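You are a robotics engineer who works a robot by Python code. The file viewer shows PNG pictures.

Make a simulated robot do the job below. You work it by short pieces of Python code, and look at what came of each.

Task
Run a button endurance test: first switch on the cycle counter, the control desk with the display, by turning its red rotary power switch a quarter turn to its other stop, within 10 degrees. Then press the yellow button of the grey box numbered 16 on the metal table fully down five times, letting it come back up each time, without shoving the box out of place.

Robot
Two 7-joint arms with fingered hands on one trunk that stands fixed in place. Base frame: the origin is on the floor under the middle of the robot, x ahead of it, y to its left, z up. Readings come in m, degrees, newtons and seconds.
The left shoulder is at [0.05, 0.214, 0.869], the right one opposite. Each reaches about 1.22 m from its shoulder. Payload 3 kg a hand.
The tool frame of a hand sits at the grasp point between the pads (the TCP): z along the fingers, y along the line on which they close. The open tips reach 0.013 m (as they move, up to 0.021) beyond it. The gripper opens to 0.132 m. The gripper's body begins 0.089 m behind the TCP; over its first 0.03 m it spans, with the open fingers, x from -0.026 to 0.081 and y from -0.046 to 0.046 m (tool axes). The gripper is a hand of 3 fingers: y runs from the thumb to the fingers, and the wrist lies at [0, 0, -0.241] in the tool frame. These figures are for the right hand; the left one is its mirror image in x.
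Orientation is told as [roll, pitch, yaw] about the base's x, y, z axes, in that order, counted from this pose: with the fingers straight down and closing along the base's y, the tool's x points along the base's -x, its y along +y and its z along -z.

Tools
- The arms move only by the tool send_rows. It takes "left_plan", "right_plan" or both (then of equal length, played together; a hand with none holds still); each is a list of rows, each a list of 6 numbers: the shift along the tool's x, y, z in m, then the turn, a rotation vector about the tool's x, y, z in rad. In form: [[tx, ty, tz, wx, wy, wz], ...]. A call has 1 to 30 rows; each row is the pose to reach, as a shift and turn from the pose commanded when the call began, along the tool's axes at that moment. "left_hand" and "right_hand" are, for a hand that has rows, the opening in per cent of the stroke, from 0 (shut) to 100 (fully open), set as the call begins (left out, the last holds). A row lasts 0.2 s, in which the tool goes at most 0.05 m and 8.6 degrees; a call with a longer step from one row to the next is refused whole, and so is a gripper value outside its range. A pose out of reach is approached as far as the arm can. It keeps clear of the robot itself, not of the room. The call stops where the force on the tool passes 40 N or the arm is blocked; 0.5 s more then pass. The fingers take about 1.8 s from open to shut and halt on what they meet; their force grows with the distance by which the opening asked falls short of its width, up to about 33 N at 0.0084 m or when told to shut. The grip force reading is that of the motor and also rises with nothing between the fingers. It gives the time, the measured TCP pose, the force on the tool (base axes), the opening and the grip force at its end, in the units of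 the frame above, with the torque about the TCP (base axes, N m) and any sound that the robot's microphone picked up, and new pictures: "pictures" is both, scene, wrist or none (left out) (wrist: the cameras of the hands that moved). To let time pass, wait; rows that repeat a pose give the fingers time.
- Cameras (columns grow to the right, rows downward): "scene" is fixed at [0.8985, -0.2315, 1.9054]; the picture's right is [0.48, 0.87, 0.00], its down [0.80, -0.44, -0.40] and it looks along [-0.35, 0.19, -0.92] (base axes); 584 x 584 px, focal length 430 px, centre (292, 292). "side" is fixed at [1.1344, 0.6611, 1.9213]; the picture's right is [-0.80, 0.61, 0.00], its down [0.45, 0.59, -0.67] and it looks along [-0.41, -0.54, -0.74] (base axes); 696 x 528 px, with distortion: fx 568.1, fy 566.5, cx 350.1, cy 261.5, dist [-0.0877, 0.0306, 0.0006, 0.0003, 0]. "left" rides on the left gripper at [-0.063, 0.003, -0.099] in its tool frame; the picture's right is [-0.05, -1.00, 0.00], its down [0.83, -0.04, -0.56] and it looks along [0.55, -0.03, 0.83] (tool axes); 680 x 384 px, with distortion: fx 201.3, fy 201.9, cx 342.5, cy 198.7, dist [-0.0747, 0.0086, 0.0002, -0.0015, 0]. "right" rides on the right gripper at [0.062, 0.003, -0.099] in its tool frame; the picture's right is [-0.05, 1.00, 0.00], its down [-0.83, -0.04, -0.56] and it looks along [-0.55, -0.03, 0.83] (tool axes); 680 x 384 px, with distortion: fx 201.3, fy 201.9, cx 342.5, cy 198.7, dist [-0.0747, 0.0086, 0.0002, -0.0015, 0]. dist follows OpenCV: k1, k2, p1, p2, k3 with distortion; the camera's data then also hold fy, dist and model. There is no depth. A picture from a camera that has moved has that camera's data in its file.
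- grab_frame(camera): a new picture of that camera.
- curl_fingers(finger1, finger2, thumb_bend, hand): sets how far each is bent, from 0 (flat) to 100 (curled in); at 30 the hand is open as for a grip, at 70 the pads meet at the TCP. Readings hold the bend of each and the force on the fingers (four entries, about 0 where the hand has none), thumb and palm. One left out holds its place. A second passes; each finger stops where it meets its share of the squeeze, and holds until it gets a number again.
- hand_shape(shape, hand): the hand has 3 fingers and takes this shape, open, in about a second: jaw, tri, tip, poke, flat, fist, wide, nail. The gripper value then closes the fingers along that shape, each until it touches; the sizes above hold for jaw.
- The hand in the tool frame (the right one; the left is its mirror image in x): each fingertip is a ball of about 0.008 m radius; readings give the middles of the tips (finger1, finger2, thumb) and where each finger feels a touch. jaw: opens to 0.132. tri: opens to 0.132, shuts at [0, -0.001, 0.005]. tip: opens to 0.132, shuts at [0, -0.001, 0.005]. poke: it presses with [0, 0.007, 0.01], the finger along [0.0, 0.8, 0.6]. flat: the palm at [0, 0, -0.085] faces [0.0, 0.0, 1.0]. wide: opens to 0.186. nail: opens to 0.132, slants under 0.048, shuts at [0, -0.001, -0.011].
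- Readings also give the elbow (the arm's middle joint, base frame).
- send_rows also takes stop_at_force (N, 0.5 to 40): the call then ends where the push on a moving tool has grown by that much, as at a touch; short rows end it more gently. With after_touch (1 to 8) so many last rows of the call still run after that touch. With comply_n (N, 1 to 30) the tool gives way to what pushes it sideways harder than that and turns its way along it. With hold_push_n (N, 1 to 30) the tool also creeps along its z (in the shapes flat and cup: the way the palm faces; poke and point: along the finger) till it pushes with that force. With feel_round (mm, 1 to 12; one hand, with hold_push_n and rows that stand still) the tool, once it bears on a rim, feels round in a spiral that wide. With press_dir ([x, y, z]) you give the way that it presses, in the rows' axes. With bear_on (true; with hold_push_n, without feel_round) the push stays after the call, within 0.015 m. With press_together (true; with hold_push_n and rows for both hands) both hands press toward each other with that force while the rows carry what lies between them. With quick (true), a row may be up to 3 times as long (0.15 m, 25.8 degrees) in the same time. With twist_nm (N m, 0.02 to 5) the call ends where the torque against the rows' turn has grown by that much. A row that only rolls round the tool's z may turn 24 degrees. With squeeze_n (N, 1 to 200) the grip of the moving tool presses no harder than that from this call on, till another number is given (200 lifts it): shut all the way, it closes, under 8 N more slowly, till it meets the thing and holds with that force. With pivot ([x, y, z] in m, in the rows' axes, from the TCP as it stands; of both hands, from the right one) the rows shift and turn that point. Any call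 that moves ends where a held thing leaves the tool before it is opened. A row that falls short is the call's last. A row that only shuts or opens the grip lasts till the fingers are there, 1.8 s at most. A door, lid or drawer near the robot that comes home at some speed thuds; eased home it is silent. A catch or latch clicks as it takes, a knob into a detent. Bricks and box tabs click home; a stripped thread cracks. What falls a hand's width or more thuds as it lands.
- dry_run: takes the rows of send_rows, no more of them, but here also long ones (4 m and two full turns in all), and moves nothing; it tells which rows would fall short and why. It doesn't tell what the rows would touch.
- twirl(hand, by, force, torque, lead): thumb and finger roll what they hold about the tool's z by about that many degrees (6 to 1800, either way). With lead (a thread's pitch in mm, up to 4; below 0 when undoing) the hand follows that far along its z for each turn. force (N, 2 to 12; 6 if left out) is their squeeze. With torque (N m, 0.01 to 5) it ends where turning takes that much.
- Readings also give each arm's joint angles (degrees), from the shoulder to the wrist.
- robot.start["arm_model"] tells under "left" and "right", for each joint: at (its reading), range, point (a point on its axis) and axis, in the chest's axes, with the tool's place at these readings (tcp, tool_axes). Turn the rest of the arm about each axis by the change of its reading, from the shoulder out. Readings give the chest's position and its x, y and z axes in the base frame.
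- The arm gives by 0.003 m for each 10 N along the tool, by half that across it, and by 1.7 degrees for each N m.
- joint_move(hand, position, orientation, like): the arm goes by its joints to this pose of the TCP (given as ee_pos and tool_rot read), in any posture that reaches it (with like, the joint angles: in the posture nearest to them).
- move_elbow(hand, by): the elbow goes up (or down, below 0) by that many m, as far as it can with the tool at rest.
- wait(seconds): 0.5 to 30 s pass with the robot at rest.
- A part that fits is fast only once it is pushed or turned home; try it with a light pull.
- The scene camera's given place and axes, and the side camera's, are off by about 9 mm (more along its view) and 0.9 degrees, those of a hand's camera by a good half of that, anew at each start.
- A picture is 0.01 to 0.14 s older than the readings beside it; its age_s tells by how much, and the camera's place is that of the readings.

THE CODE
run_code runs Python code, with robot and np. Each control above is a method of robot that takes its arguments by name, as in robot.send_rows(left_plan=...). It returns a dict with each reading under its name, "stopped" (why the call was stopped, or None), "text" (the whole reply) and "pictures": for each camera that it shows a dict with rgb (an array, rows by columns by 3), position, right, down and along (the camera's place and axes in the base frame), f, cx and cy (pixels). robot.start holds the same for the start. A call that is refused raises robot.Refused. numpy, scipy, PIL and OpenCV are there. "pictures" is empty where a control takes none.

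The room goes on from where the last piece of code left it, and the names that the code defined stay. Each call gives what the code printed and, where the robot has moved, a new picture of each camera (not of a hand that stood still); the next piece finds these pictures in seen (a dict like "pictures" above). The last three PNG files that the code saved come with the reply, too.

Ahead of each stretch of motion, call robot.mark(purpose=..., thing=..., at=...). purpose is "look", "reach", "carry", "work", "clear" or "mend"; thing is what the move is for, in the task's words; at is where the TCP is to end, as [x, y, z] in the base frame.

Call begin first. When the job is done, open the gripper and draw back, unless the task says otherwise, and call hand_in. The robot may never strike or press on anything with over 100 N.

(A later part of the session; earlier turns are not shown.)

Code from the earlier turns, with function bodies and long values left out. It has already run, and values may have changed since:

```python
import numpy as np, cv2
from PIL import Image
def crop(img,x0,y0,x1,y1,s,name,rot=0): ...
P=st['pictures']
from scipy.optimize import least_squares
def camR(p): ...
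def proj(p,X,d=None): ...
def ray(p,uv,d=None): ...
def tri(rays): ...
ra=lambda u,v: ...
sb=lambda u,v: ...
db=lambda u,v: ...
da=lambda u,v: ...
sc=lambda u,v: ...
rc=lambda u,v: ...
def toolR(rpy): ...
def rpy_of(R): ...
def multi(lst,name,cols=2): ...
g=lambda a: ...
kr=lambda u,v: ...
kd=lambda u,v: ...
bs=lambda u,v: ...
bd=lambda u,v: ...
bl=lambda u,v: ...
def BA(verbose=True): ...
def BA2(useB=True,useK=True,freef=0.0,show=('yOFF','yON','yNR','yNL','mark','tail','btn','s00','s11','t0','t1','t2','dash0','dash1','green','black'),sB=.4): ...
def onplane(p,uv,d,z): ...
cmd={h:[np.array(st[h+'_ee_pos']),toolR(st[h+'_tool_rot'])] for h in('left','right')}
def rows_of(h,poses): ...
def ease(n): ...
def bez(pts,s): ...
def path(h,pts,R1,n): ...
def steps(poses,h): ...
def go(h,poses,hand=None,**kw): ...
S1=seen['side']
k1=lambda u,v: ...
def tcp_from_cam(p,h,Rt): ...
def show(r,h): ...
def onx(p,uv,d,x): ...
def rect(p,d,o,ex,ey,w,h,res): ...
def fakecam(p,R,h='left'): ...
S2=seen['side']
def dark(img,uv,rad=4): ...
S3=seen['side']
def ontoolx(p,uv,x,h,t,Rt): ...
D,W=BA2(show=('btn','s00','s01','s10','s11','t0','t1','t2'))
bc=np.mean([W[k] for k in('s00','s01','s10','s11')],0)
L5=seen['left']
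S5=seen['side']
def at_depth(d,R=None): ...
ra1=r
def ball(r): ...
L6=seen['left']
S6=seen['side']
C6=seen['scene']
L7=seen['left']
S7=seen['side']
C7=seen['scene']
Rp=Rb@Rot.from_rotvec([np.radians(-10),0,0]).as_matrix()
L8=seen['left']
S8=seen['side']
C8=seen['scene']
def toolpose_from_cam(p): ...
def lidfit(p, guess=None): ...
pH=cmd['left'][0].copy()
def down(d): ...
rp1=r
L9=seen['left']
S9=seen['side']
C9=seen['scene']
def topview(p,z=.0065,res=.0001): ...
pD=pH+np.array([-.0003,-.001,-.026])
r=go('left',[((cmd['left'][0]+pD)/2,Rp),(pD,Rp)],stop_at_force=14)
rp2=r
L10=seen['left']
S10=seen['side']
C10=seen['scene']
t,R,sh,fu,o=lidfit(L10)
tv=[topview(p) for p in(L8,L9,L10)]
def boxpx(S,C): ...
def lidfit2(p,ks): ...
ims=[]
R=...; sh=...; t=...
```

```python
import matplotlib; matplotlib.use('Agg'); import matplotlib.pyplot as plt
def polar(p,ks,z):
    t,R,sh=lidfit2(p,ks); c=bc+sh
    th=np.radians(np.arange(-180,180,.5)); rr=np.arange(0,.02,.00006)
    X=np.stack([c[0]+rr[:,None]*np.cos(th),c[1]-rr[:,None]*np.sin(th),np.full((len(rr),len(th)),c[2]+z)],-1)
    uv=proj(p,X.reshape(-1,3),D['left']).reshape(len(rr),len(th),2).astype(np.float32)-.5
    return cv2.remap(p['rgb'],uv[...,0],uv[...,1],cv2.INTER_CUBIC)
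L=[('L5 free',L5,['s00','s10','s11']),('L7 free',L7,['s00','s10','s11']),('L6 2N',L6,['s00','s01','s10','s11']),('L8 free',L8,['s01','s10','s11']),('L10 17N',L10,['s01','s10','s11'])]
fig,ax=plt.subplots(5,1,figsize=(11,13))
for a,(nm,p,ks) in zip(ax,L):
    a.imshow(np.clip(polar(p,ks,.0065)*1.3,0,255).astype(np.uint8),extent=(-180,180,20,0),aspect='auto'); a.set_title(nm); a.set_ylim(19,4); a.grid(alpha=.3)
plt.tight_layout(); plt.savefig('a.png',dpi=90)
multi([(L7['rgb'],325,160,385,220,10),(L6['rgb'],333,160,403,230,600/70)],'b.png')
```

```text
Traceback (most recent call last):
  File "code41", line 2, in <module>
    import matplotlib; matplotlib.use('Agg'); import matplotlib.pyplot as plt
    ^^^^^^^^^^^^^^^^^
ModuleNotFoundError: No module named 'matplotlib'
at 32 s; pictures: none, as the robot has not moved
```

```python
def polar(p,ks,z):
    t,R,sh=lidfit2(p,ks); c=bc+sh
    th=np.radians(np.arange(-180,180,1/3)); rr=np.arange(.004,.019,.0000625)
    X=np.stack([c[0]+rr[:,None]*np.cos(th),c[1]-rr[:,None]*np.sin(th),np.full((len(rr),len(th)),c[2]+z)],-1)
    uv=proj(p,X.reshape(-1,3),D['left']).reshape(len(rr),len(th),2).astype(np.float32)-.5
    return cv2.remap(p['rgb'],uv[...,0],uv[...,1],cv2.INTER_CUBIC)
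L=[('L5 free',L5,['s00','s10','s11']),('L7 free',L7,['s00','s10','s11']),('L6 2N',L6,['s00','s01','s10','s11']),('L8 free',L8,['s01','s10','s11']),('L10 17N',L10,['s01','s10','s11'])]
o=[]
for nm,p,ks in L:
    a=np.clip(polar(p,ks,.0065)*1.3,0,255).astype(np.uint8).copy()
    for x in range(0,1080,135): cv2.line(a,(x,0),(x,20),(255,0,0))
    for rr in(8,10,12,14): cv2.line(a,(0,(rr-4)*16),(25,(rr-4)*16),(255,0,0)); cv2.line(a,(1055,(rr-4)*16),(1080,(rr-4)*16),(255,0,0))
    cv2.putText(a,nm,(30,30),0,.8,(0,0,255),2); o.append(a)
Image.fromarray(np.vstack(o)).save('a.png')
multi([(L7['rgb'],325,160,385,220,10),(L6['rgb'],333,160,403,230,600/70)],'b.png')
```

```text
at 32 s; pictures: a.png, b.png
```

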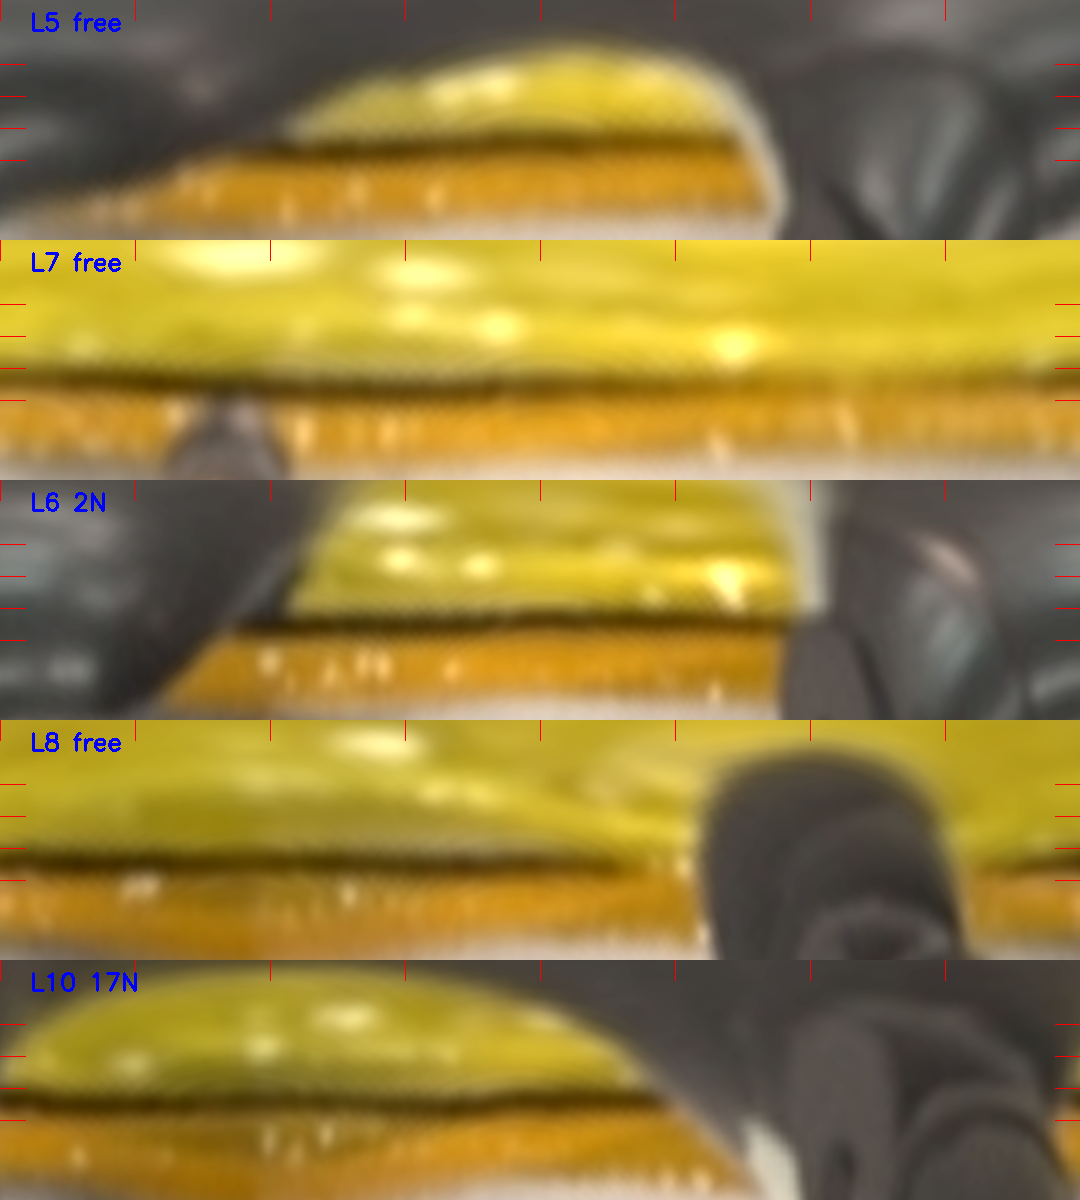

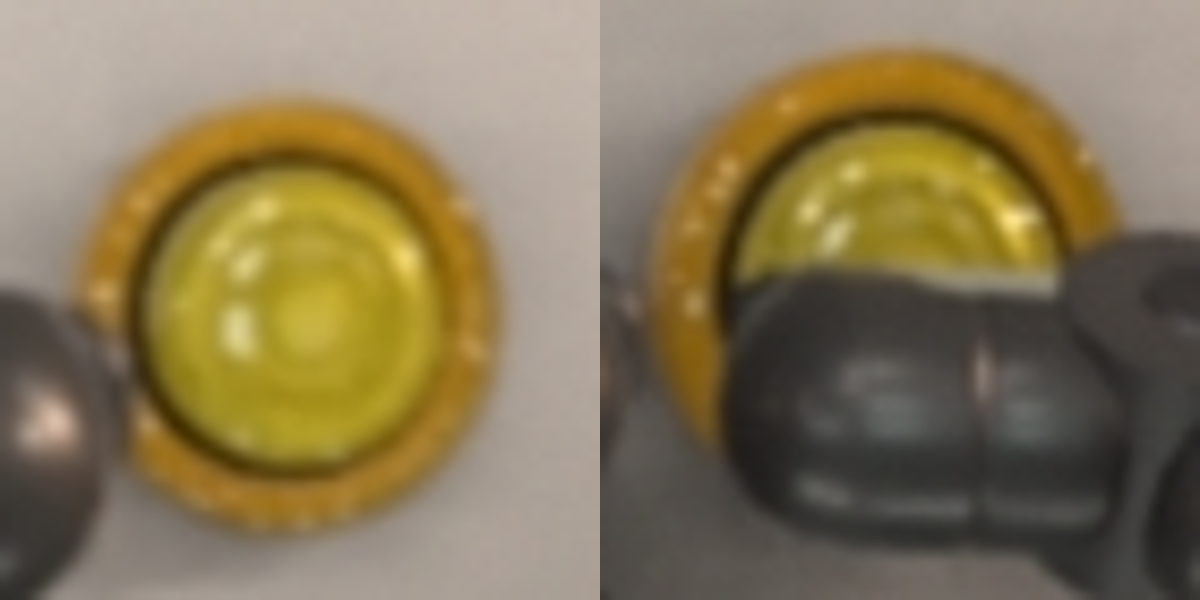

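```python
robot.mark(purpose='work',thing='yellow button of the grey box numbered 16',at=down(.015)[0].tolist())
REL=[]
for d in(.0195,.018,.0165,.015):
    pz=down(d)
    first=[((cmd['left'][0]+pz[0])/2,Rp)] if not REL else []
    r=go('left',first+[pz,pz],pictures='both')
    REL.append((d,r))
    print(d,r.get('left_mean force'),r['left_contact_force'],r['left_finger forces'][4],r['left_moment'],r['left_fingertips'][2],r.get('left_touch'),ball(r).round(4),[l for l in r['text'].split('\n') if 'heard' in l])
    if r['left_finger forces'][4]<0.4: break
```

```text
0.0195 None [-0.6, -1.3, 9.5] 10.1 [-1.03, -0.04, -0.13] [0.0005, -0.0903, -0.0051] [None, None, [0.0057, -0.0993, 0.0004]] [0.8993 0.2587 0.868 ] []
0.018 None [-1.6, -1.2, 7.0] 6.8 [-0.69, -0.01, -0.13] [0.0001, -0.0925, -0.0071] [None, None, [0.0051, -0.0994, -0.0008]] [0.9004 0.2578 0.8683] []
0.0165 None [0.5, 0.8, 3.3] 2.1 [-0.19, 0.01, 0.0] [-0.0001, -0.0934, -0.01] [None, None, [0.0048, -0.1023, -0.0036]] [0.899  0.2569 0.8694] []
0.015 None [0.8, 0.7, 0.5] 0.7 [-0.07, 0.0, 0.0] [0.0001, -0.0996, -0.012] [None, None, [0.0038, -0.1013, -0.0064]] [0.8956 0.2508 0.8716] []
at 36 s; pictures: scene, left, side
```

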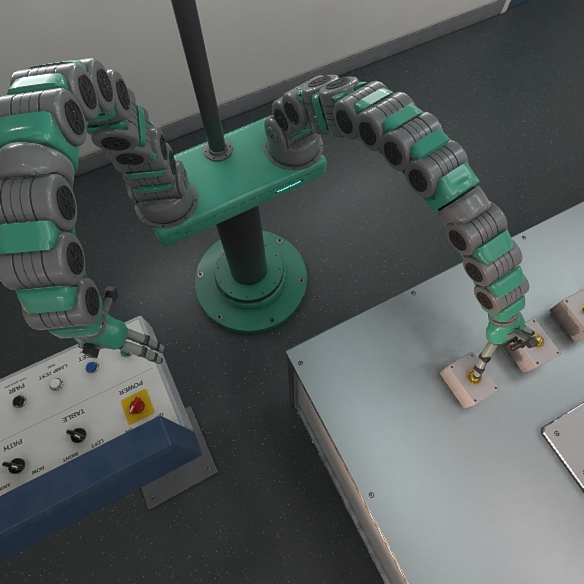

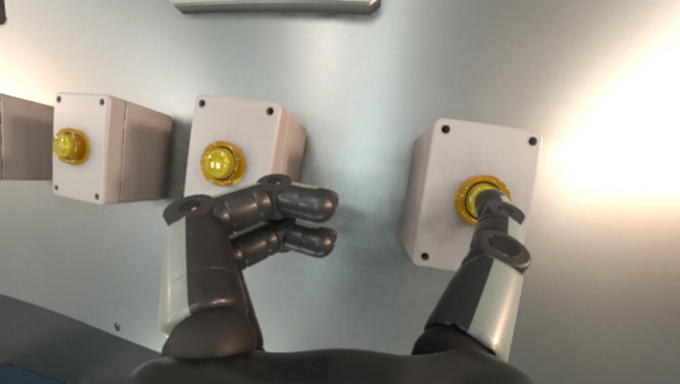

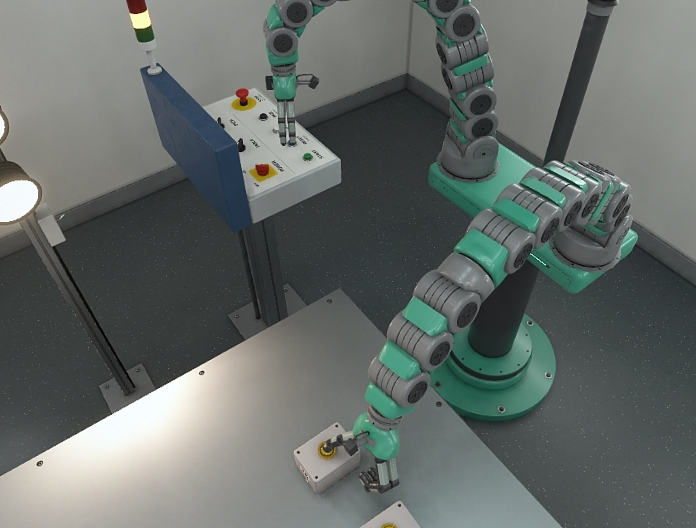

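```python
ks3=['s01','s10','s11']
L=[('L8 free',L8,ks3)]+[(f"{r['left_finger forces'][4]} N",r['pictures']['left'],ks3) for d,r in REL[::-1]]+[('now',seen['left'],ks3)]
def polimg(L,name):
    o=[]
    for nm,p,ks in L:
        a=np.clip(polar(p,ks,.0065)*1.3,0,255).astype(np.uint8).copy()[30:200]
        for x in range(0,1080,135): cv2.line(a,(x,0),(x,10),(255,0,0))
        cv2.putText(a,nm,(900,30),0,.8,(0,0,255),2); o.append(a)
    Image.fromarray(np.vstack(o)).save(name)
polimg(L,'a.png')
multi([(p['rgb'],445,165,515,235,5.6) for nm,p,ks in L],'b.png',3)
for d,r in REL:
    p=r['pictures']['left']; t,R,sh=lidfit2(p,ks3); c=bc+sh
    print(d,'cam',(p['position']-c).round(4),'touch',(t+R@np.array(r['left_touch'][2])-c).round(4),'ball',(t+R@np.array(r['left_fingertips'][2])-c).round(4),p['age_s'])
multi([(L6['rgb'],0,165,90,255,6),(REL[-1][1]['pictures']['left']['rgb'],40,115,100,175,9)],'c.png')
```

```text
0.0195 cam [0.0027 0.0828 0.144 ] touch [-0.0013 -0.0049  0.0123] ball [-0.0001  0.0032  0.0207] 0.097
0.018 cam [0.0035 0.0829 0.1435] touch [-0.0004 -0.0035  0.0121] ball [0.0003 0.0023 0.0209] 0.093
0.0165 cam [0.0035 0.0825 0.143 ] touch [-0.0016 -0.0061  0.013 ] ball [-0.0011  0.0017  0.0221] 0.122
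0.015 cam [0.0028 0.0821 0.1456] touch [-0.003  -0.0058  0.0185] ball [-0.0026 -0.005   0.0254] 0.118
at 36 s; pictures: a.png, b.png, c.png
```

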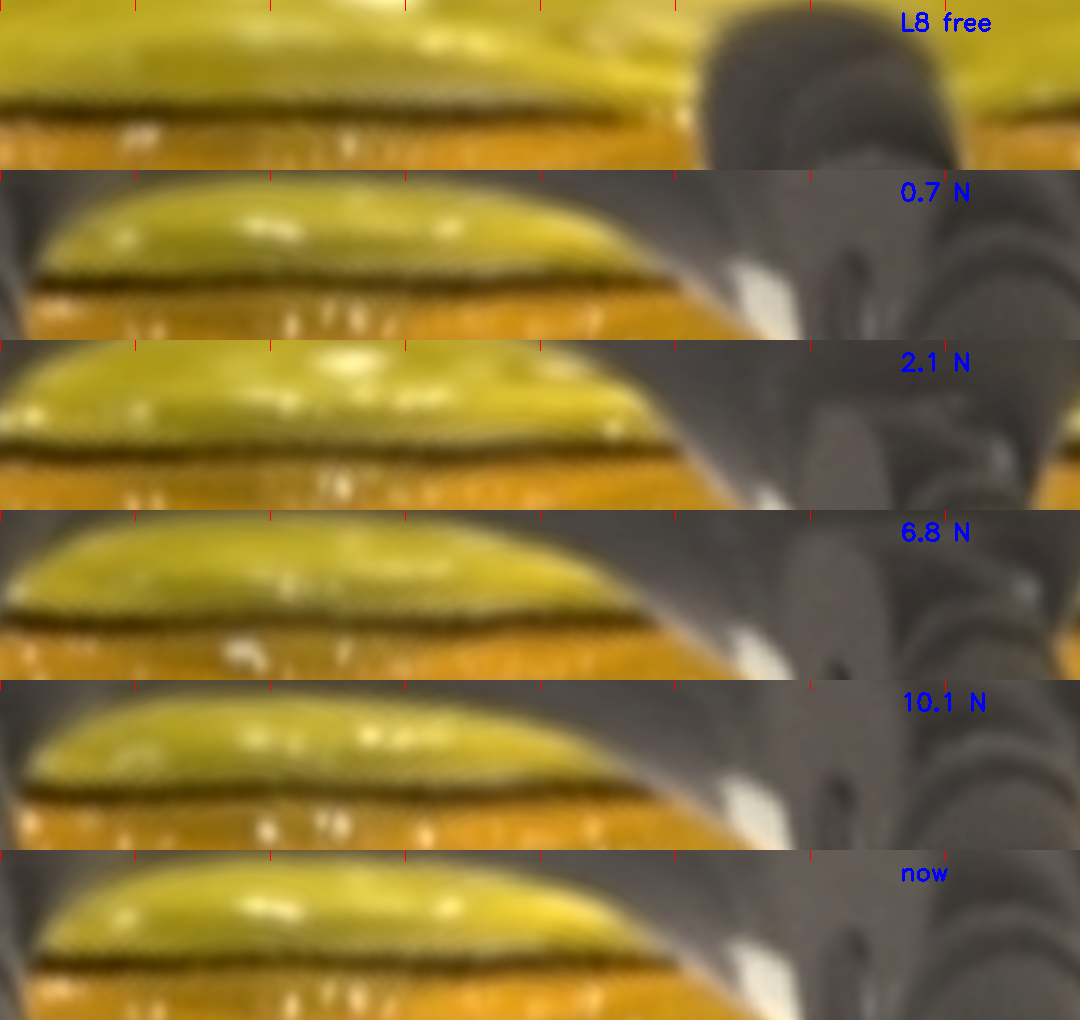

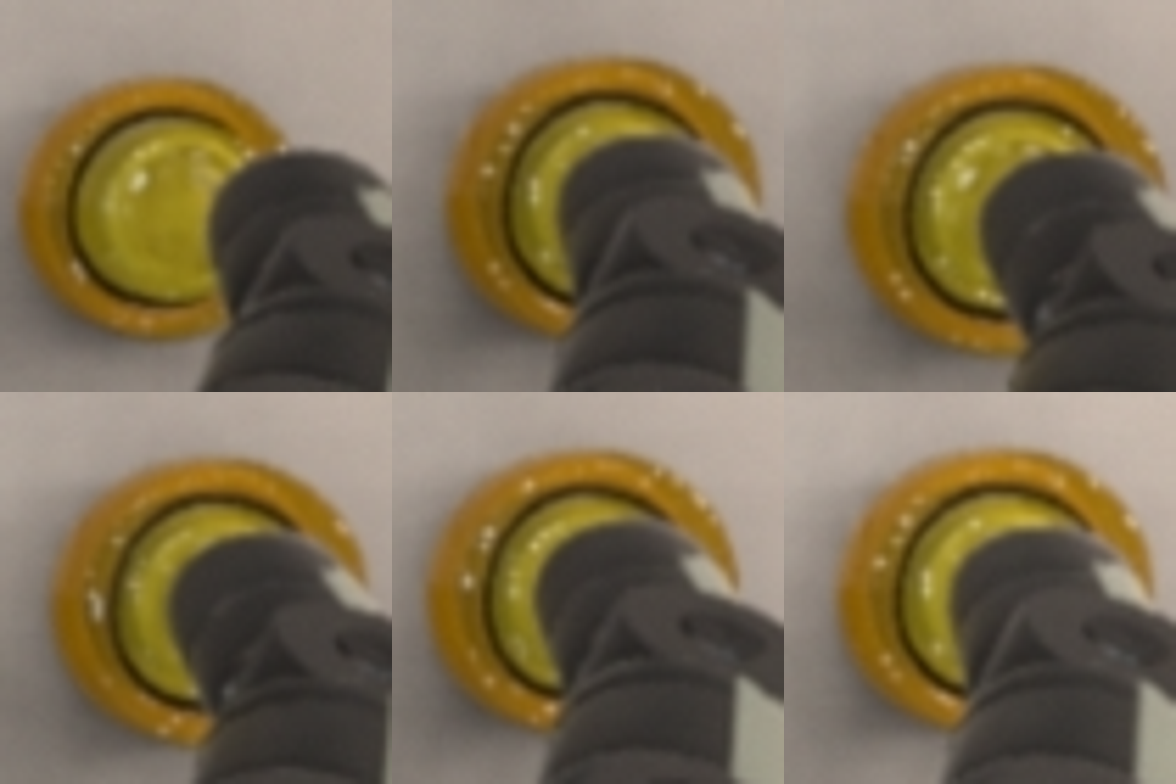

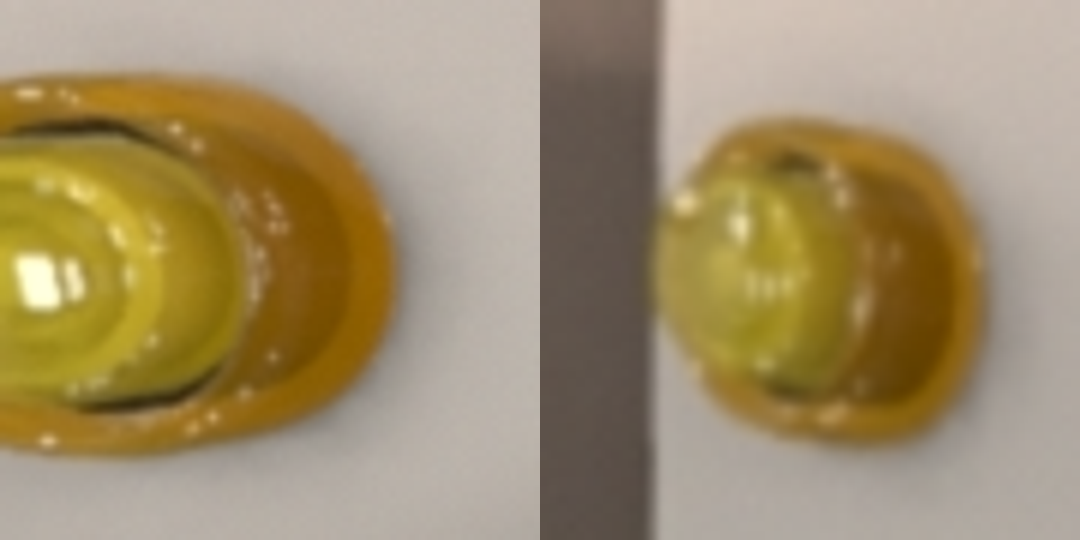

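```python
def gapprof(p,ks,ths):
    t,R,sh=lidfit2(p,ks); c=bc+sh; cam=p['position']-c; tv=cam[:2]/(cam[2]-.0065)
    out=[]
    for th0 in ths:
        th=np.radians(np.arange(th0-7,th0+7.1,1)); rr=np.arange(.011,.01501,.0001)
        X=np.stack([c[0]+rr[:,None]*np.cos(th),c[1]-rr[:,None]*np.sin(th),np.full((len(rr),len(th)),c[2]+.0065)],-1)
        uv=proj(p,X.reshape(-1,3),D['left']).reshape(len(rr),len(th),2).astype(np.float32)-.5
        a=cv2.remap(p['rgb'].astype(np.float32),uv[...,0],uv[...,1],cv2.INTER_CUBIC)[...,0]
        a=(np.clip(np.median(a,1),0,255)/255)**2.2
        base=np.linspace(a[:3].mean(),a[-3:].mean(),len(a))
        G=np.clip(1-a/base,0,None).sum()*.1
        u=np.array([np.cos(np.radians(th0)),-np.sin(np.radians(th0))])
        out.append((th0,round(float(-(tv-.013*u/(cam[2]-.0065))@u),2),round(float(G),2)))
    return out
for nm,p,ks,ths in[('L7 free',L7,['s00','s10','s11'],range(-60,181,15)),('L5 free',L5,['s00','s10','s11'],range(-45,60,15)),('L8 free',L8,ks3,list(range(-90,46,15))+[150,165,180]),
     ('L6 touch',L6,['s00','s01','s10','s11'],[-60,-45,-30,-15,0,15,30,45,60,72]),('L9 11N',L9,ks3,range(-90,35,15)),('L10 17N',L10,ks3,range(-90,35,15)),('2.1N',REL[2][1]['pictures']['left'],ks3,range(-90,35,15)),('0.7N',REL[3][1]['pictures']['left'],ks3,range(-90,35,15))]:
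    print(nm,gapprof(p,ks,ths))
print({k:v['age_s'] for k,v in REL[3][1]['pictures'].items()},{k:v['age_s'] for k,v in seen.items()},L6['age_s'])
R5=robot.grab_frame(camera='right')['pictures']['right']; crop(R5['rgb'],280,220,460,340,4,'c.png',180)
multi([(p['rgb'],312,436,342,466,10) for p in(S7,S6,REL[2][1]['pictures']['side'],REL[3][1]['pictures']['side'])]+[(p['rgb'],460,362,490,392,10) for p in(C7,C6,REL[2][1]['pictures']['scene'],REL[3][1]['pictures']['scene'])],'b.png',4)
```

```text
L7 free [(-60, -0.15, 1.55), (-45, -0.13, 1.53), (-30, -0.09, 1.46), (-15, -0.05, 1.57), (0, 0.01, 1.45), (15, 0.07, 1.43), (30, 0.14, 1.33), (45, 0.2, 1.2), (60, 0.25, 1.27), (75, 0.29, 1.01), (90, 0.31, 0.72), (105, 0.32, 0.57), (120, 0.32, 0.59), (135, 0.3, 0.81), (150, 0.26, 0.95), (165, 0.21, 1.07), (180, 0.15, 1.27)]
L5 free [(-45, -0.07, 1.59), (-30, -0.04, 1.61), (-15, -0.0, 1.66), (0, 0.04, 1.61), (15, 0.09, 1.51), (30, 0.14, 1.39), (45, 0.18, 1.3)]
L8 free [(-90, -0.45, 1.28), (-75, -0.44, 1.43), (-60, -0.39, 1.49), (-45, -0.31, 1.62), (-30, -0.2, 1.63), (-15, -0.08, 1.58), (0, 0.06, 1.54), (15, 0.2, 1.42), (30, 0.33, 1.05), (45, 0.44, 0.38), (150, 0.37, 0.76), (165, 0.25, 1.17), (180, 0.11, 1.58)]
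L6 touch [(-60, -0.2, 1.87), (-45, -0.17, 1.8), (-30, -0.12, 1.79), (-15, -0.05, 1.58), (0, 0.02, 1.63), (15, 0.1, 1.64), (30, 0.19, 1.68), (45, 0.27, 1.59), (60, 0.33, 1.66), (72, 0.38, 1.28)]
L9 11N [(-90, -0.52, 1.42), (-75, -0.51, 1.41), (-60, -0.45, 1.03), (-45, -0.36, 1.44), (-30, -0.23, 1.67), (-15, -0.08, 1.57), (0, 0.08, 1.68), (15, 0.24, 1.68), (30, 0.39, 1.37)]
L10 17N [(-90, -0.51, 1.17), (-75, -0.5, 1.11), (-60, -0.44, 1.1), (-45, -0.35, 1.43), (-30, -0.22, 1.7), (-15, -0.08, 1.66), (0, 0.08, 1.73), (15, 0.24, 1.6), (30, 0.38, 1.36)]
2.1N [(-90, -0.51, 1.04), (-75, -0.49, 1.16), (-60, -0.44, 1.15), (-45, -0.35, 1.49), (-30, -0.23, 1.68), (-15, -0.09, 1.65), (0, 0.07, 1.64), (15, 0.23, 1.63), (30, 0.38, 1.3)]
0.7N [(-90, -0.5, 1.02), (-75, -0.48, 1.24), (-60, -0.43, 1.36), (-45, -0.34, 1.45), (-30, -0.22, 1.74), (-15, -0.08, 1.64), (0, 0.07, 1.69), (15, 0.23, 1.73), (30, 0.37, 1.19)]
{'scene': 0.121, 'left': 0.118} {'scene': 0.121, 'right': 0.118, 'left': 0.118, 'side': 0.12} 0.111
Traceback (most recent call last):
  File "code45", line 21, in <module>
    multi([(p['rgb'],312,436,342,466,10) for p in(S7,S6,REL[2][1]['pictures']['side'],REL[3][1]['pictures']['side'])]+[(p['rgb'],460,362,490,392,10) for p in(C7,C6,REL[2][1]['pictures']['scene'],REL[3][1]['pictures']['scene'])],'b.png',4)
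                                                        ~~~~~~~~~~~~~~~~~~~~~^^^^^^^^
KeyError: 'side'
at 36 s; pictures: c.png
```

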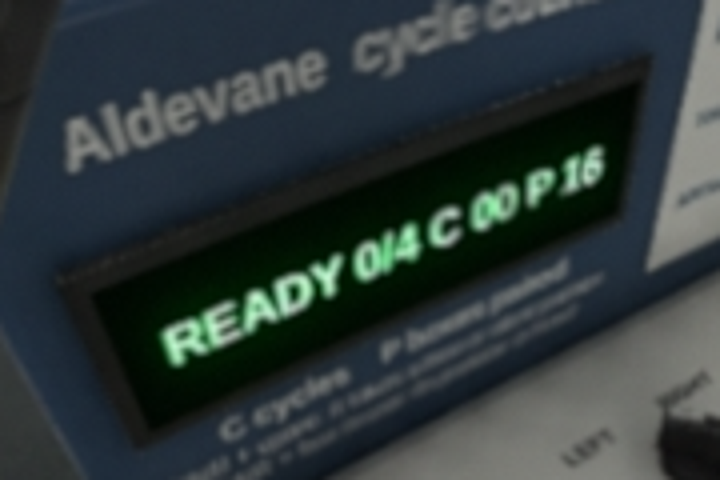

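```python
def bandprof(p,ks,ths,half=6):
    t,R,sh=lidfit2(p,ks); c=bc+sh; cam=p['position']-c; tv=cam[:2]/(cam[2]-.0065)
    out=[]
    for th0 in ths:
        th=np.radians(np.arange(th0-half,th0+half+.1,1)); rr=np.arange(.006,.01501,.00005)
        X=np.stack([c[0]+rr[:,None]*np.cos(th),c[1]-rr[:,None]*np.sin(th),np.full((len(rr),len(th)),c[2]+.0065)],-1)
        uv=proj(p,X.reshape(-1,3),D['left']).reshape(len(rr),len(th),2).astype(np.float32)-.5
        a=cv2.remap(p['rgb'].astype(np.float32),uv[...,0],uv[...,1],cv2.INTER_CUBIC)[...,:2].mean((1,2))
        m=(rr>.012)&(rr<.0143); w=np.clip(a[m].min()+.5*(a[m].max()-a[m].min())-a[m],0,None); ring=(w*rr[m]).sum()/w.sum()
        u=np.array([np.cos(np.radians(th0)),-np.sin(np.radians(th0))]); f=float(tv@u)
        m=(rr>ring-.0048-max(0,f)*.003)&(rr<ring-.0015)
        from scipy.ndimage import gaussian_filter1d as gf
        s=gf(a,5)-gf(a,30); band=rr[m][np.argmax(s[m])]
        out.append((th0,f,(ring-band)*1000,ring*1000))
    return np.array(out)
sets=[('L7 free',L7,['s00','s10','s11'],range(-80,130,10)),('L8 free',L8,ks3,range(-100,41,10)),
 ('L6 touch',L6,['s00','s01','s10','s11'],range(-60,71,10)),('L9',L9,ks3,range(-100,21,10)),('L10',L10,ks3,range(-100,21,10))]+[(f"rel{i}",REL[i][1]['pictures']['left'],ks3,range(-100,21,10)) for i in range(4)]
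BP={}
for nm,p,ks,ths in sets:
    b=bandprof(p,ks,ths); BP[nm]=b
    print(nm,'slope,d0',np.polyfit(b[:,1],b[:,2],1).round(2),[(int(x[0]),round(float(x[1]),2),round(float(x[2]),1)) for x in b])
multi([(p['rgb'],312,436,342,466,10) for p in(S7,S6,S9,seen['side'])]+[(p['rgb'],460,362,490,392,10) for p in(C7,C6,REL[2][1]['pictures']['scene'],REL[3][1]['pictures']['scene'])],'b.png',4)
```

```text
L7 free slope,d0 [2.8 3.3] [(-80, 0.24, 4.0), (-70, 0.24, 4.6), (-60, 0.24, 1.8), (-50, 0.22, 4.5), (-40, 0.2, 4.5), (-30, 0.18, 4.1), (-20, 0.15, 3.8), (-10, 0.11, 3.7), (0, 0.07, 3.5), (10, 0.03, 3.2), (20, -0.01, 3.1), (30, -0.05, 3.2), (40, -0.09, 3.0), (50, -0.13, 2.8), (60, -0.16, 2.7), (70, -0.19, 2.7), (80, -0.21, 2.7), (90, -0.23, 2.6), (100, -0.24, 2.8), (110, -0.24, 2.8), (120, -0.24, 2.7)]
L8 free slope,d0 [1.38 3.31] [(-100, 0.52, 5.5), (-90, 0.53, 5.3), (-80, 0.53, 5.3), (-70, 0.51, 1.7), (-60, 0.47, 1.7), (-50, 0.43, 1.7), (-40, 0.36, 4.8), (-30, 0.29, 4.8), (-20, 0.21, 4.6), (-10, 0.12, 4.1), (0, 0.03, 3.3), (10, -0.07, 2.8), (20, -0.16, 2.7), (30, -0.25, 2.6), (40, -0.32, 3.1)]
L6 touch slope,d0 [0.51 3.23] [(-60, 0.31, 1.8), (-50, 0.29, 4.0), (-40, 0.27, 3.8), (-30, 0.23, 3.5), (-20, 0.19, 3.6), (-10, 0.14, 3.5), (0, 0.09, 3.3), (10, 0.03, 3.3), (20, -0.02, 3.4), (30, -0.08, 3.3), (40, -0.13, 2.9), (50, -0.18, 3.0), (60, -0.22, 3.0), (70, -0.26, 3.1)]
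L9 slope,d0 [1.31 3.28] [(-100, 0.61, 3.3), (-90, 0.62, 3.2), (-80, 0.61, 3.3), (-70, 0.59, 5.5), (-60, 0.55, 5.5), (-50, 0.49, 3.7), (-40, 0.41, 3.7), (-30, 0.33, 3.7), (-20, 0.23, 3.7), (-10, 0.13, 3.4), (0, 0.02, 3.1), (10, -0.09, 3.0), (20, -0.19, 3.2)]
L10 slope,d0 [0.98 3.46] [(-100, 0.6, 3.5), (-90, 0.61, 3.4), (-80, 0.6, 3.5), (-70, 0.58, 5.2), (-60, 0.53, 5.3), (-50, 0.48, 3.5), (-40, 0.4, 3.6), (-30, 0.32, 3.6), (-20, 0.22, 3.4), (-10, 0.12, 3.2), (0, 0.02, 4.8), (10, -0.09, 3.1), (20, -0.19, 2.9)]
rel0 slope,d0 [1.89 2.84] [(-100, 0.59, 3.5), (-90, 0.6, 3.3), (-80, 0.6, 3.2), (-70, 0.57, 4.8), (-60, 0.53, 3.7), (-50, 0.47, 3.7), (-40, 0.4, 3.9), (-30, 0.32, 4.1), (-20, 0.22, 3.9), (-10, 0.12, 3.6), (0, 0.02, 2.9), (10, -0.08, 2.4), (20, -0.19, 1.8)]
rel1 slope,d0 [0.81 3.24] [(-100, 0.59, 3.8), (-90, 0.61, 2.9), (-80, 0.6, 2.3), (-70, 0.58, 4.3), (-60, 0.54, 3.9), (-50, 0.48, 3.7), (-40, 0.41, 3.8), (-30, 0.32, 3.9), (-20, 0.23, 4.9), (-10, 0.13, 3.8), (0, 0.03, 3.3), (10, -0.08, 2.8), (20, -0.18, 2.1)]
rel2 slope,d0 [1.64 3.08] [(-100, 0.59, 3.7), (-90, 0.6, 3.5), (-80, 0.6, 3.3), (-70, 0.58, 5.4), (-60, 0.54, 5.5), (-50, 0.48, 3.6), (-40, 0.41, 3.7), (-30, 0.32, 3.8), (-20, 0.23, 1.8), (-10, 0.13, 3.4), (0, 0.03, 3.1), (10, -0.08, 3.0), (20, -0.18, 3.3)]
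rel3 slope,d0 [0.83 3.49] [(-100, 0.58, 3.6), (-90, 0.59, 3.4), (-80, 0.58, 3.2), (-70, 0.56, 4.4), (-60, 0.52, 4.3), (-50, 0.47, 4.0), (-40, 0.4, 4.0), (-30, 0.31, 3.8), (-20, 0.22, 4.7), (-10, 0.12, 4.0), (0, 0.02, 3.5), (10, -0.08, 3.1), (20, -0.18, 2.7)]
at 36 s; pictures: b.png
```

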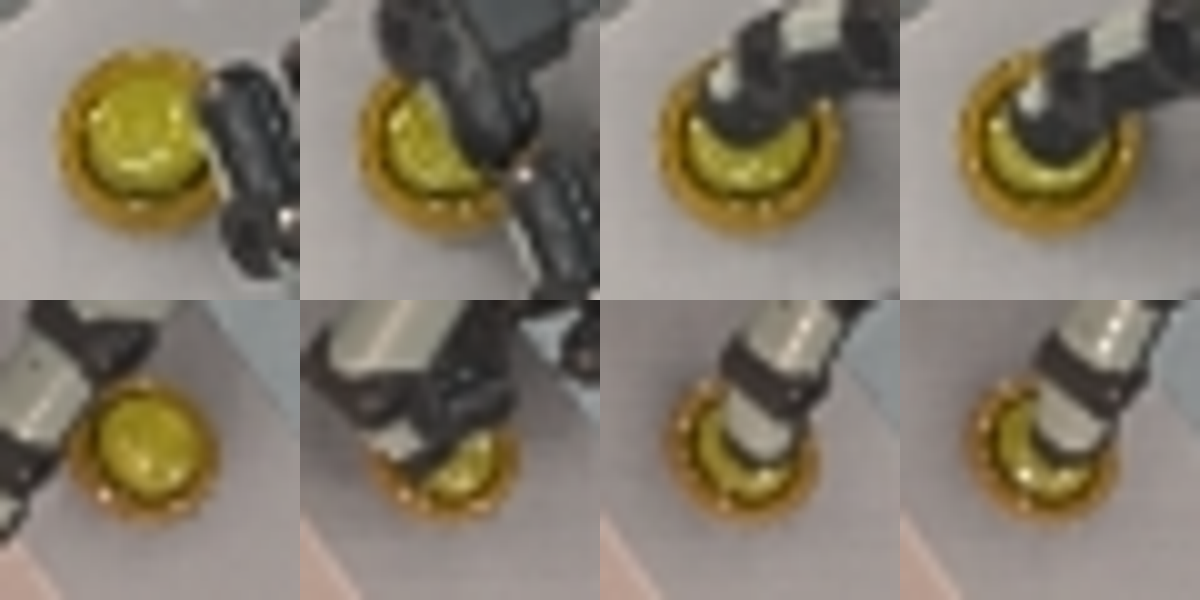

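```python
print([r['clock'] for d,r in REL],rp2['clock'])
Snow=seen['side']
def ringc(S):
    # centre from the collar's outer edge is fixed; use the start picture
    return np.array([327.0,450.4])
def prof(S,a0,a1):
    th=np.radians(np.arange(a0,a1+1,2)); rr=np.arange(2,11.01,.25)
    x=(327.0+rr[:,None]*np.sin(th)-.5).astype(np.float32); y=(450.4+rr[:,None]*np.cos(th)-.5).astype(np.float32)
    im=S['rgb'].astype(np.float32)
    return cv2.remap(im,x,y,cv2.INTER_CUBIC)
free=[P['side'],S1,S2,S3,S5,S7,S8]; prs=[S9,S10,Snow]
for a0,a1 in[(-50,-20),(-25,5),(-50,5)]:
    def v(S):
        a=prof(S,a0,a1)[...,1].mean(1); b=prof(S,a0,a1)[...,0].mean(1)
        return a/a[26:30].mean()
    f=np.mean([v(S) for S in free[-3:]],0); p_=np.mean([v(S) for S in prs],0); m=slice(12,26)
    al=lambda S:float(((v(S)-f)[m]@(p_-f)[m])/((p_-f)[m]@(p_-f)[m]))
    print((a0,a1),'free',np.round([al(S) for S in free],2),'pressed',np.round([al(S) for S in prs],2),'first touch',round(al(S6),2))
    print('  f',f[8:28].round(2).tolist()); print('  p',p_[8:28].round(2).tolist()); print('  q',v(S6)[8:28].round(2).tolist())
multi([(p['rgb'],315,440,339,462,12) for p in(P['side'],S5,S7,S8,S6,S9,S10,Snow)],'b.png',4)
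multi([(p['rgb'],455,170,545,290,4.4) for p in[L8,L9,L10]+[r['pictures']['left'] for d,r in REL[1:]]],'a.png',3)
```

```text
[33.4, 34.3, 35.2, 36.1] 32.3
(-50, -20) free [ 0.1   0.16 -0.01  0.09 -0.15  0.02  0.12] pressed [0.63 0.99 1.38] first touch 0.09
  f [1.0, 0.9599999785423279, 0.9300000071525574, 0.8799999952316284, 0.8299999833106995, 0.7599999904632568, 0.699999988079071, 0.6499999761581421, 0.6200000047683716, 0.6299999952316284, 0.6700000166893005, 0.7400000095367432, 0.8199999928474426, 0.8799999952316284, 0.9300000071525574, 0.949999988079071, 0.9599999785423279, 0.9599999785423279, 0.9599999785423279, 0.9800000190734863]
  p [1.2200000286102295, 1.1399999856948853, 1.0499999523162842, 0.949999988079071, 0.8500000238418579, 0.75, 0.6600000262260437, 0.6000000238418579, 0.5600000023841858, 0.5699999928474426, 0.6200000047683716, 0.699999988079071, 0.7900000214576721, 0.8799999952316284, 0.9399999976158142, 0.9700000286102295, 0.9800000190734863, 0.9800000190734863, 0.9700000286102295, 0.9800000190734863]
  q [1.2699999809265137, 1.2300000190734863, 1.1299999952316284, 0.9900000095367432, 0.8700000047683716, 0.7599999904632568, 0.6800000071525574, 0.6299999952316284, 0.6100000143051147, 0.6299999952316284, 0.6800000071525574, 0.75, 0.8199999928474426, 0.8799999952316284, 0.9200000166893005, 0.9399999976158142, 0.949999988079071, 0.949999988079071, 0.9599999785423279, 0.9800000190734863]
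(-25, 5) free [ 0.22  0.24  0.26  0.24  0.05 -0.01 -0.04] pressed [0.83 0.95 1.21] first touch 0.21
  f [1.0399999618530273, 0.949999988079071, 0.8299999833106995, 0.699999988079071, 0.6100000143051147, 0.5799999833106995, 0.6399999856948853, 0.7599999904632568, 0.8799999952316284, 0.9599999785423279, 0.9800000190734863, 0.949999988079071, 0.9100000262260437, 0.8899999856948853, 0.8799999952316284, 0.8799999952316284, 0.8899999856948853, 0.9100000262260437, 0.9399999976158142, 0.9700000286102295]
  p [1.25, 1.090000033378601, 0.9100000262260437, 0.7400000095367432, 0.6200000047683716, 0.5400000214576721, 0.550000011920929, 0.6299999952316284, 0.7200000286102295, 0.800000011920929, 0.8500000238418579, 0.8700000047683716, 0.8799999952316284, 0.8999999761581421, 0.9200000166893005, 0.9300000071525574, 0.9399999976158142, 0.949999988079071, 0.9599999785423279, 0.9800000190734863]
  q [1.2200000286102295, 1.1200000047683716, 0.949999988079071, 0.7599999904632568, 0.6100000143051147, 0.5299999713897705, 0.5799999833106995, 0.7099999785423279, 0.8500000238418579, 0.949999988079071, 0.9900000095367432, 0.9700000286102295, 0.9399999976158142, 0.9300000071525574, 0.9200000166893005, 0.9300000071525574, 0.9300000071525574, 0.9399999976158142, 0.9599999785423279, 0.9800000190734863]
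(-50, 5) free [ 0.18  0.22  0.18  0.2   0.   -0.02  0.02] pressed [0.79 0.97 1.24] first touch 0.2
  f [1.0199999809265137, 0.949999988079071, 0.8799999952316284, 0.800000011920929, 0.7300000190734863, 0.6800000071525574, 0.6800000071525574, 0.699999988079071, 0.75, 0.7900000214576721, 0.8199999928474426, 0.8399999737739563, 0.8600000143051147, 0.8799999952316284, 0.8999999761581421, 0.9200000166893005, 0.9300000071525574, 0.9300000071525574, 0.949999988079071, 0.9800000190734863]
  p [1.2400000095367432, 1.1200000047683716, 0.9900000095367432, 0.8600000143051147, 0.7400000095367432, 0.6600000262260437, 0.6200000047683716, 0.6200000047683716, 0.6499999761581421, 0.6800000071525574, 0.7300000190734863, 0.7799999713897705, 0.8399999737739563, 0.8899999856948853, 0.9300000071525574, 0.949999988079071, 0.9599999785423279, 0.9599999785423279, 0.9700000286102295, 0.9800000190734863]
  q [1.2400000095367432, 1.159999966621399, 1.0299999713897705, 0.8799999952316284, 0.7400000095367432, 0.6600000262260437, 0.6399999856948853, 0.6700000166893005, 0.7300000190734863, 0.7799999713897705, 0.8199999928474426, 0.8500000238418579, 0.8700000047683716, 0.8999999761581421, 0.9200000166893005, 0.9300000071525574, 0.9399999976158142, 0.949999988079071, 0.9599999785423279, 0.9800000190734863]
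at 36 s; pictures: b.png, a.png
```

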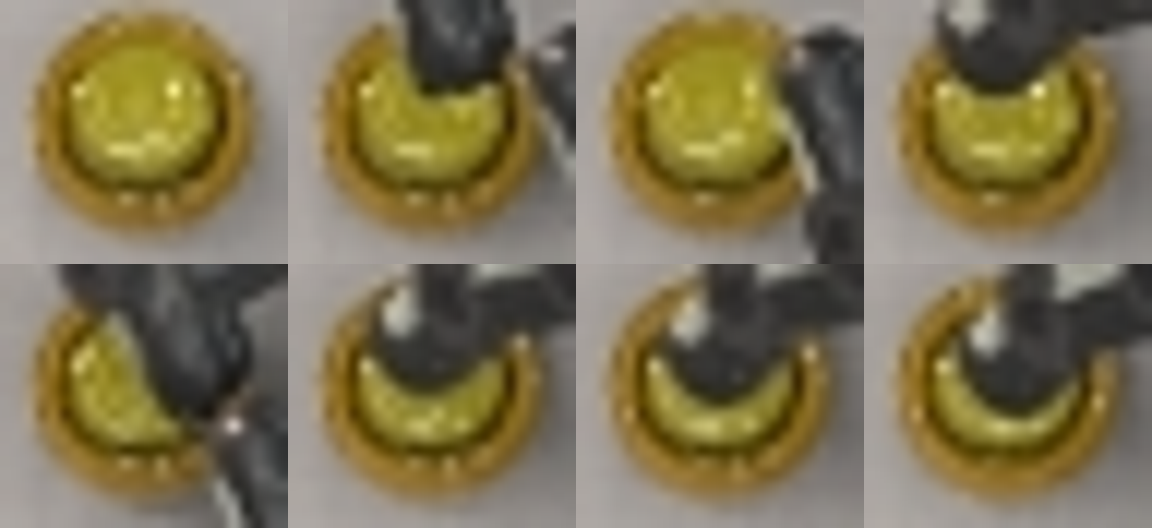

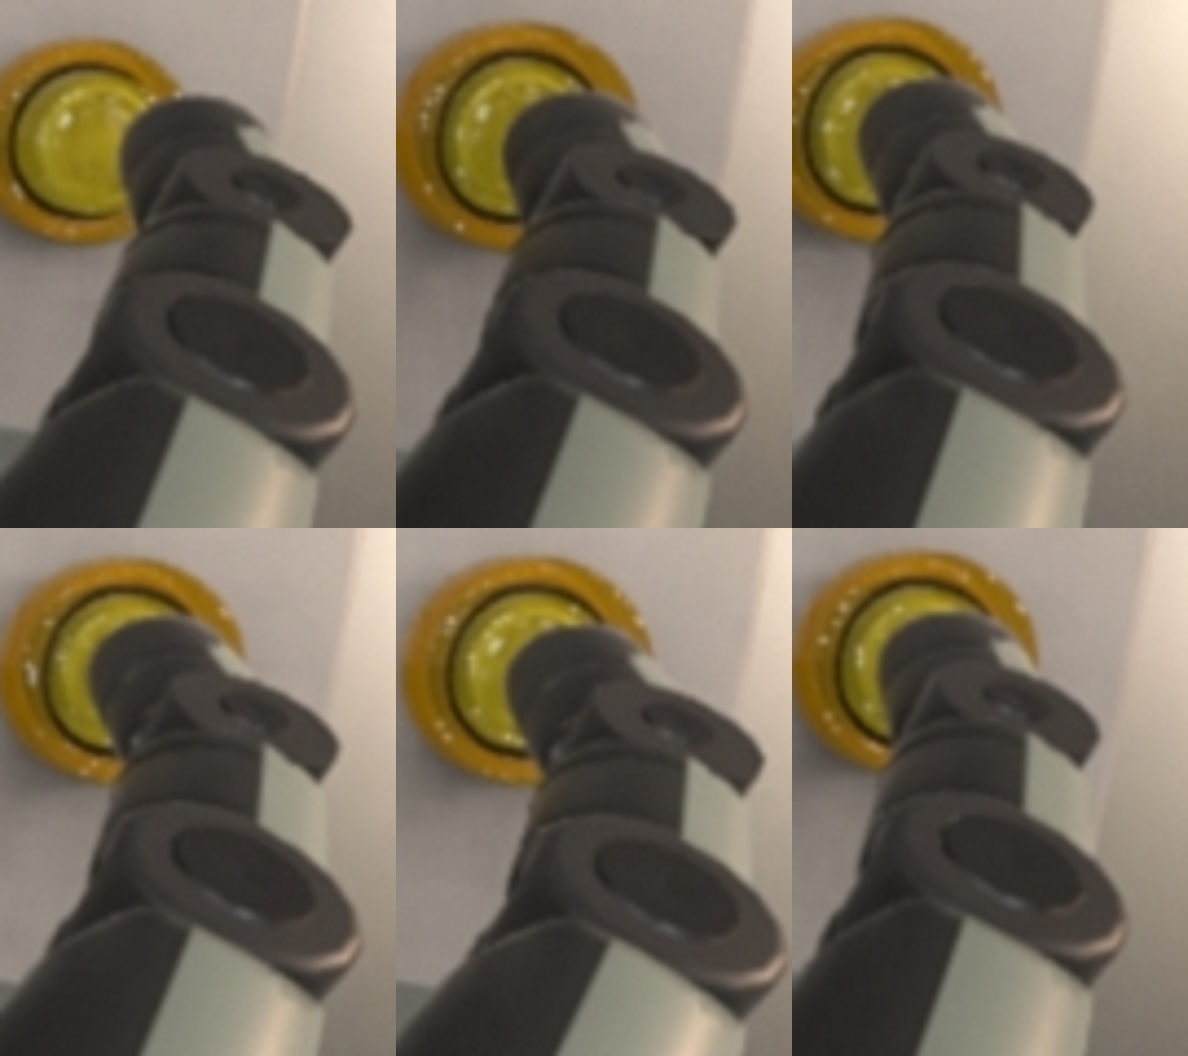

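```python
robot.mark(purpose='work',thing='yellow button of the grey box numbered 16',at=pH.tolist())
r=go('left',[down(.002),down(0)]); ru2=r
show(r,'left'); print(ball(r))
```

```text
None
clock: 37.0
left_ee_pos: [0.8946, 0.3515, 0.8907]
left_tool_rot: [10.0, -28.9, -0.3]
left_contact_force: [-0.6, -0.2, 0.2]
left_moment: [-0.01, 0.0, 0.01]
left_gripper_width: 0.095
left_finger_force: 0.0
left_shape: fingers
left_bend: [80.0, 80.0, 0.0]
left_finger forces: [0.1, 0.0, 0.1, 0.0, 0.0, 0.1]
left_fingertips: [[-0.0118, 0.011, -0.0326], [0.0123, 0.012, -0.0321], [-0.0003, -0.0959, -0.0106]]
left_joint angles: [7.9, 19.1, -0.9, 12.6, -8.7, 14.3, 91.1]
left_elbow: [0.5329, 0.2712, 1.2357]
left joints allow a turn about the tool's z of: [260.0, -80.0]
[0.89736152 0.25520049 0.88540494]
at 37 s; pictures: scene, left, side
```

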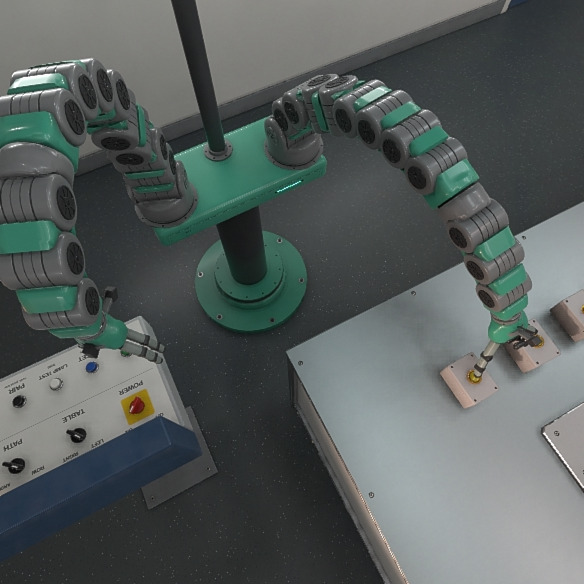

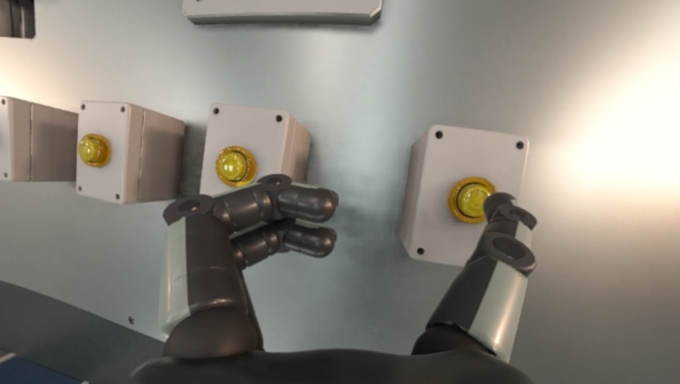

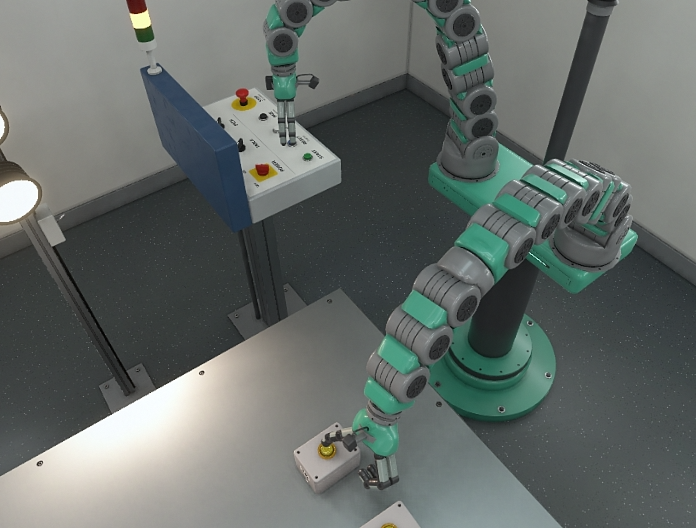

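```python
L11=seen['left']
def capd(p):
    b=bandprof(p,ks3,[-100,-90,-80]); return round(float(np.median(b[:,2])),1)   # about 5.3 up, 3.4 down
print('cap',capd(L11),'box',boxpx(seen['side'],seen['scene']))
pB=pH+np.array([-.0003,-.0005,-.024])
def press_down():
    robot.mark(purpose='work',thing='yellow button of the grey box numbered 16',at=pB.tolist())
    r=go('left',[down(.007),(pB,Rp)],pictures='wrist')
    print('down',r['stopped'],r['clock'],r['left_contact_force'],r['left_finger forces'][4],r['left_fingertips'][2],ball(r).round(4),'cap',capd(r['pictures']['left']))
    return r
def let_up():
    robot.mark(purpose='work',thing='yellow button of the grey box numbered 16',at=pH.tolist())
    r=go('left',[down(.006),down(0)],pictures='wrist')
    print('up  ',r['stopped'],r['clock'],r['left_contact_force'],r['left_finger forces'][4],r['left_fingertips'][2],ball(r).round(4),'cap',capd(r['pictures']['left']))
    return r
if capd(L11)>4.6:
    d3=press_down()
    if d3['left_finger forces'][4]>6: u3=let_up()
```

```text
cap 5.4 box [[336.65, 425.85], [316.57, 477.55], [298.31, 452.33], [451.17, 366.83], [495.9, 388.0], [474.99, 400.97]]
down None 37.9 [0.8, 1.6, 7.8] 7.7 [-0.0005, -0.0973, -0.01] [0.8973 0.252  0.8662] cap 3.4
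code22:8: RuntimeWarning: invalid value encountered in scalar divide
  yy,xx=np.mgrid[-rad:rad+1,-rad:rad+1]; return (x+.5+(w*xx).sum()/w.sum(),y+.5+(w*yy).sum()/w.sum())
Traceback (most recent call last):
  File "code49", line 4, in capd
    b=bandprof(p,ks3,[-100,-90,-80]); return round(float(np.median(b[:,2])),1)   # about 5.3 up, 3.4 down
  File "code46", line 3, in bandprof
    t,R,sh=lidfit2(p,ks); c=bc+sh; cam=p['position']-c; tv=cam[:2]/(cam[2]-.0065)
           ~~~~~~~^^^^^^
  File "code40", line 6, in lidfit2
    for _ in range(3): uv=np.array(dark(p['rgb'],uv,7))
                                   ~~~~^^^^^^^^^^^^^^^
  File "code22", line 6, in dark
    x,y=int(uv[0]),int(uv[1]); a=img[y-rad:y+rad+1,x-rad:x+rad+1].astype(float).mean(2)
        ~~~^^^^^^^
ValueError: cannot convert float NaN to integer
at 39 s; pictures: scene, left, side
```

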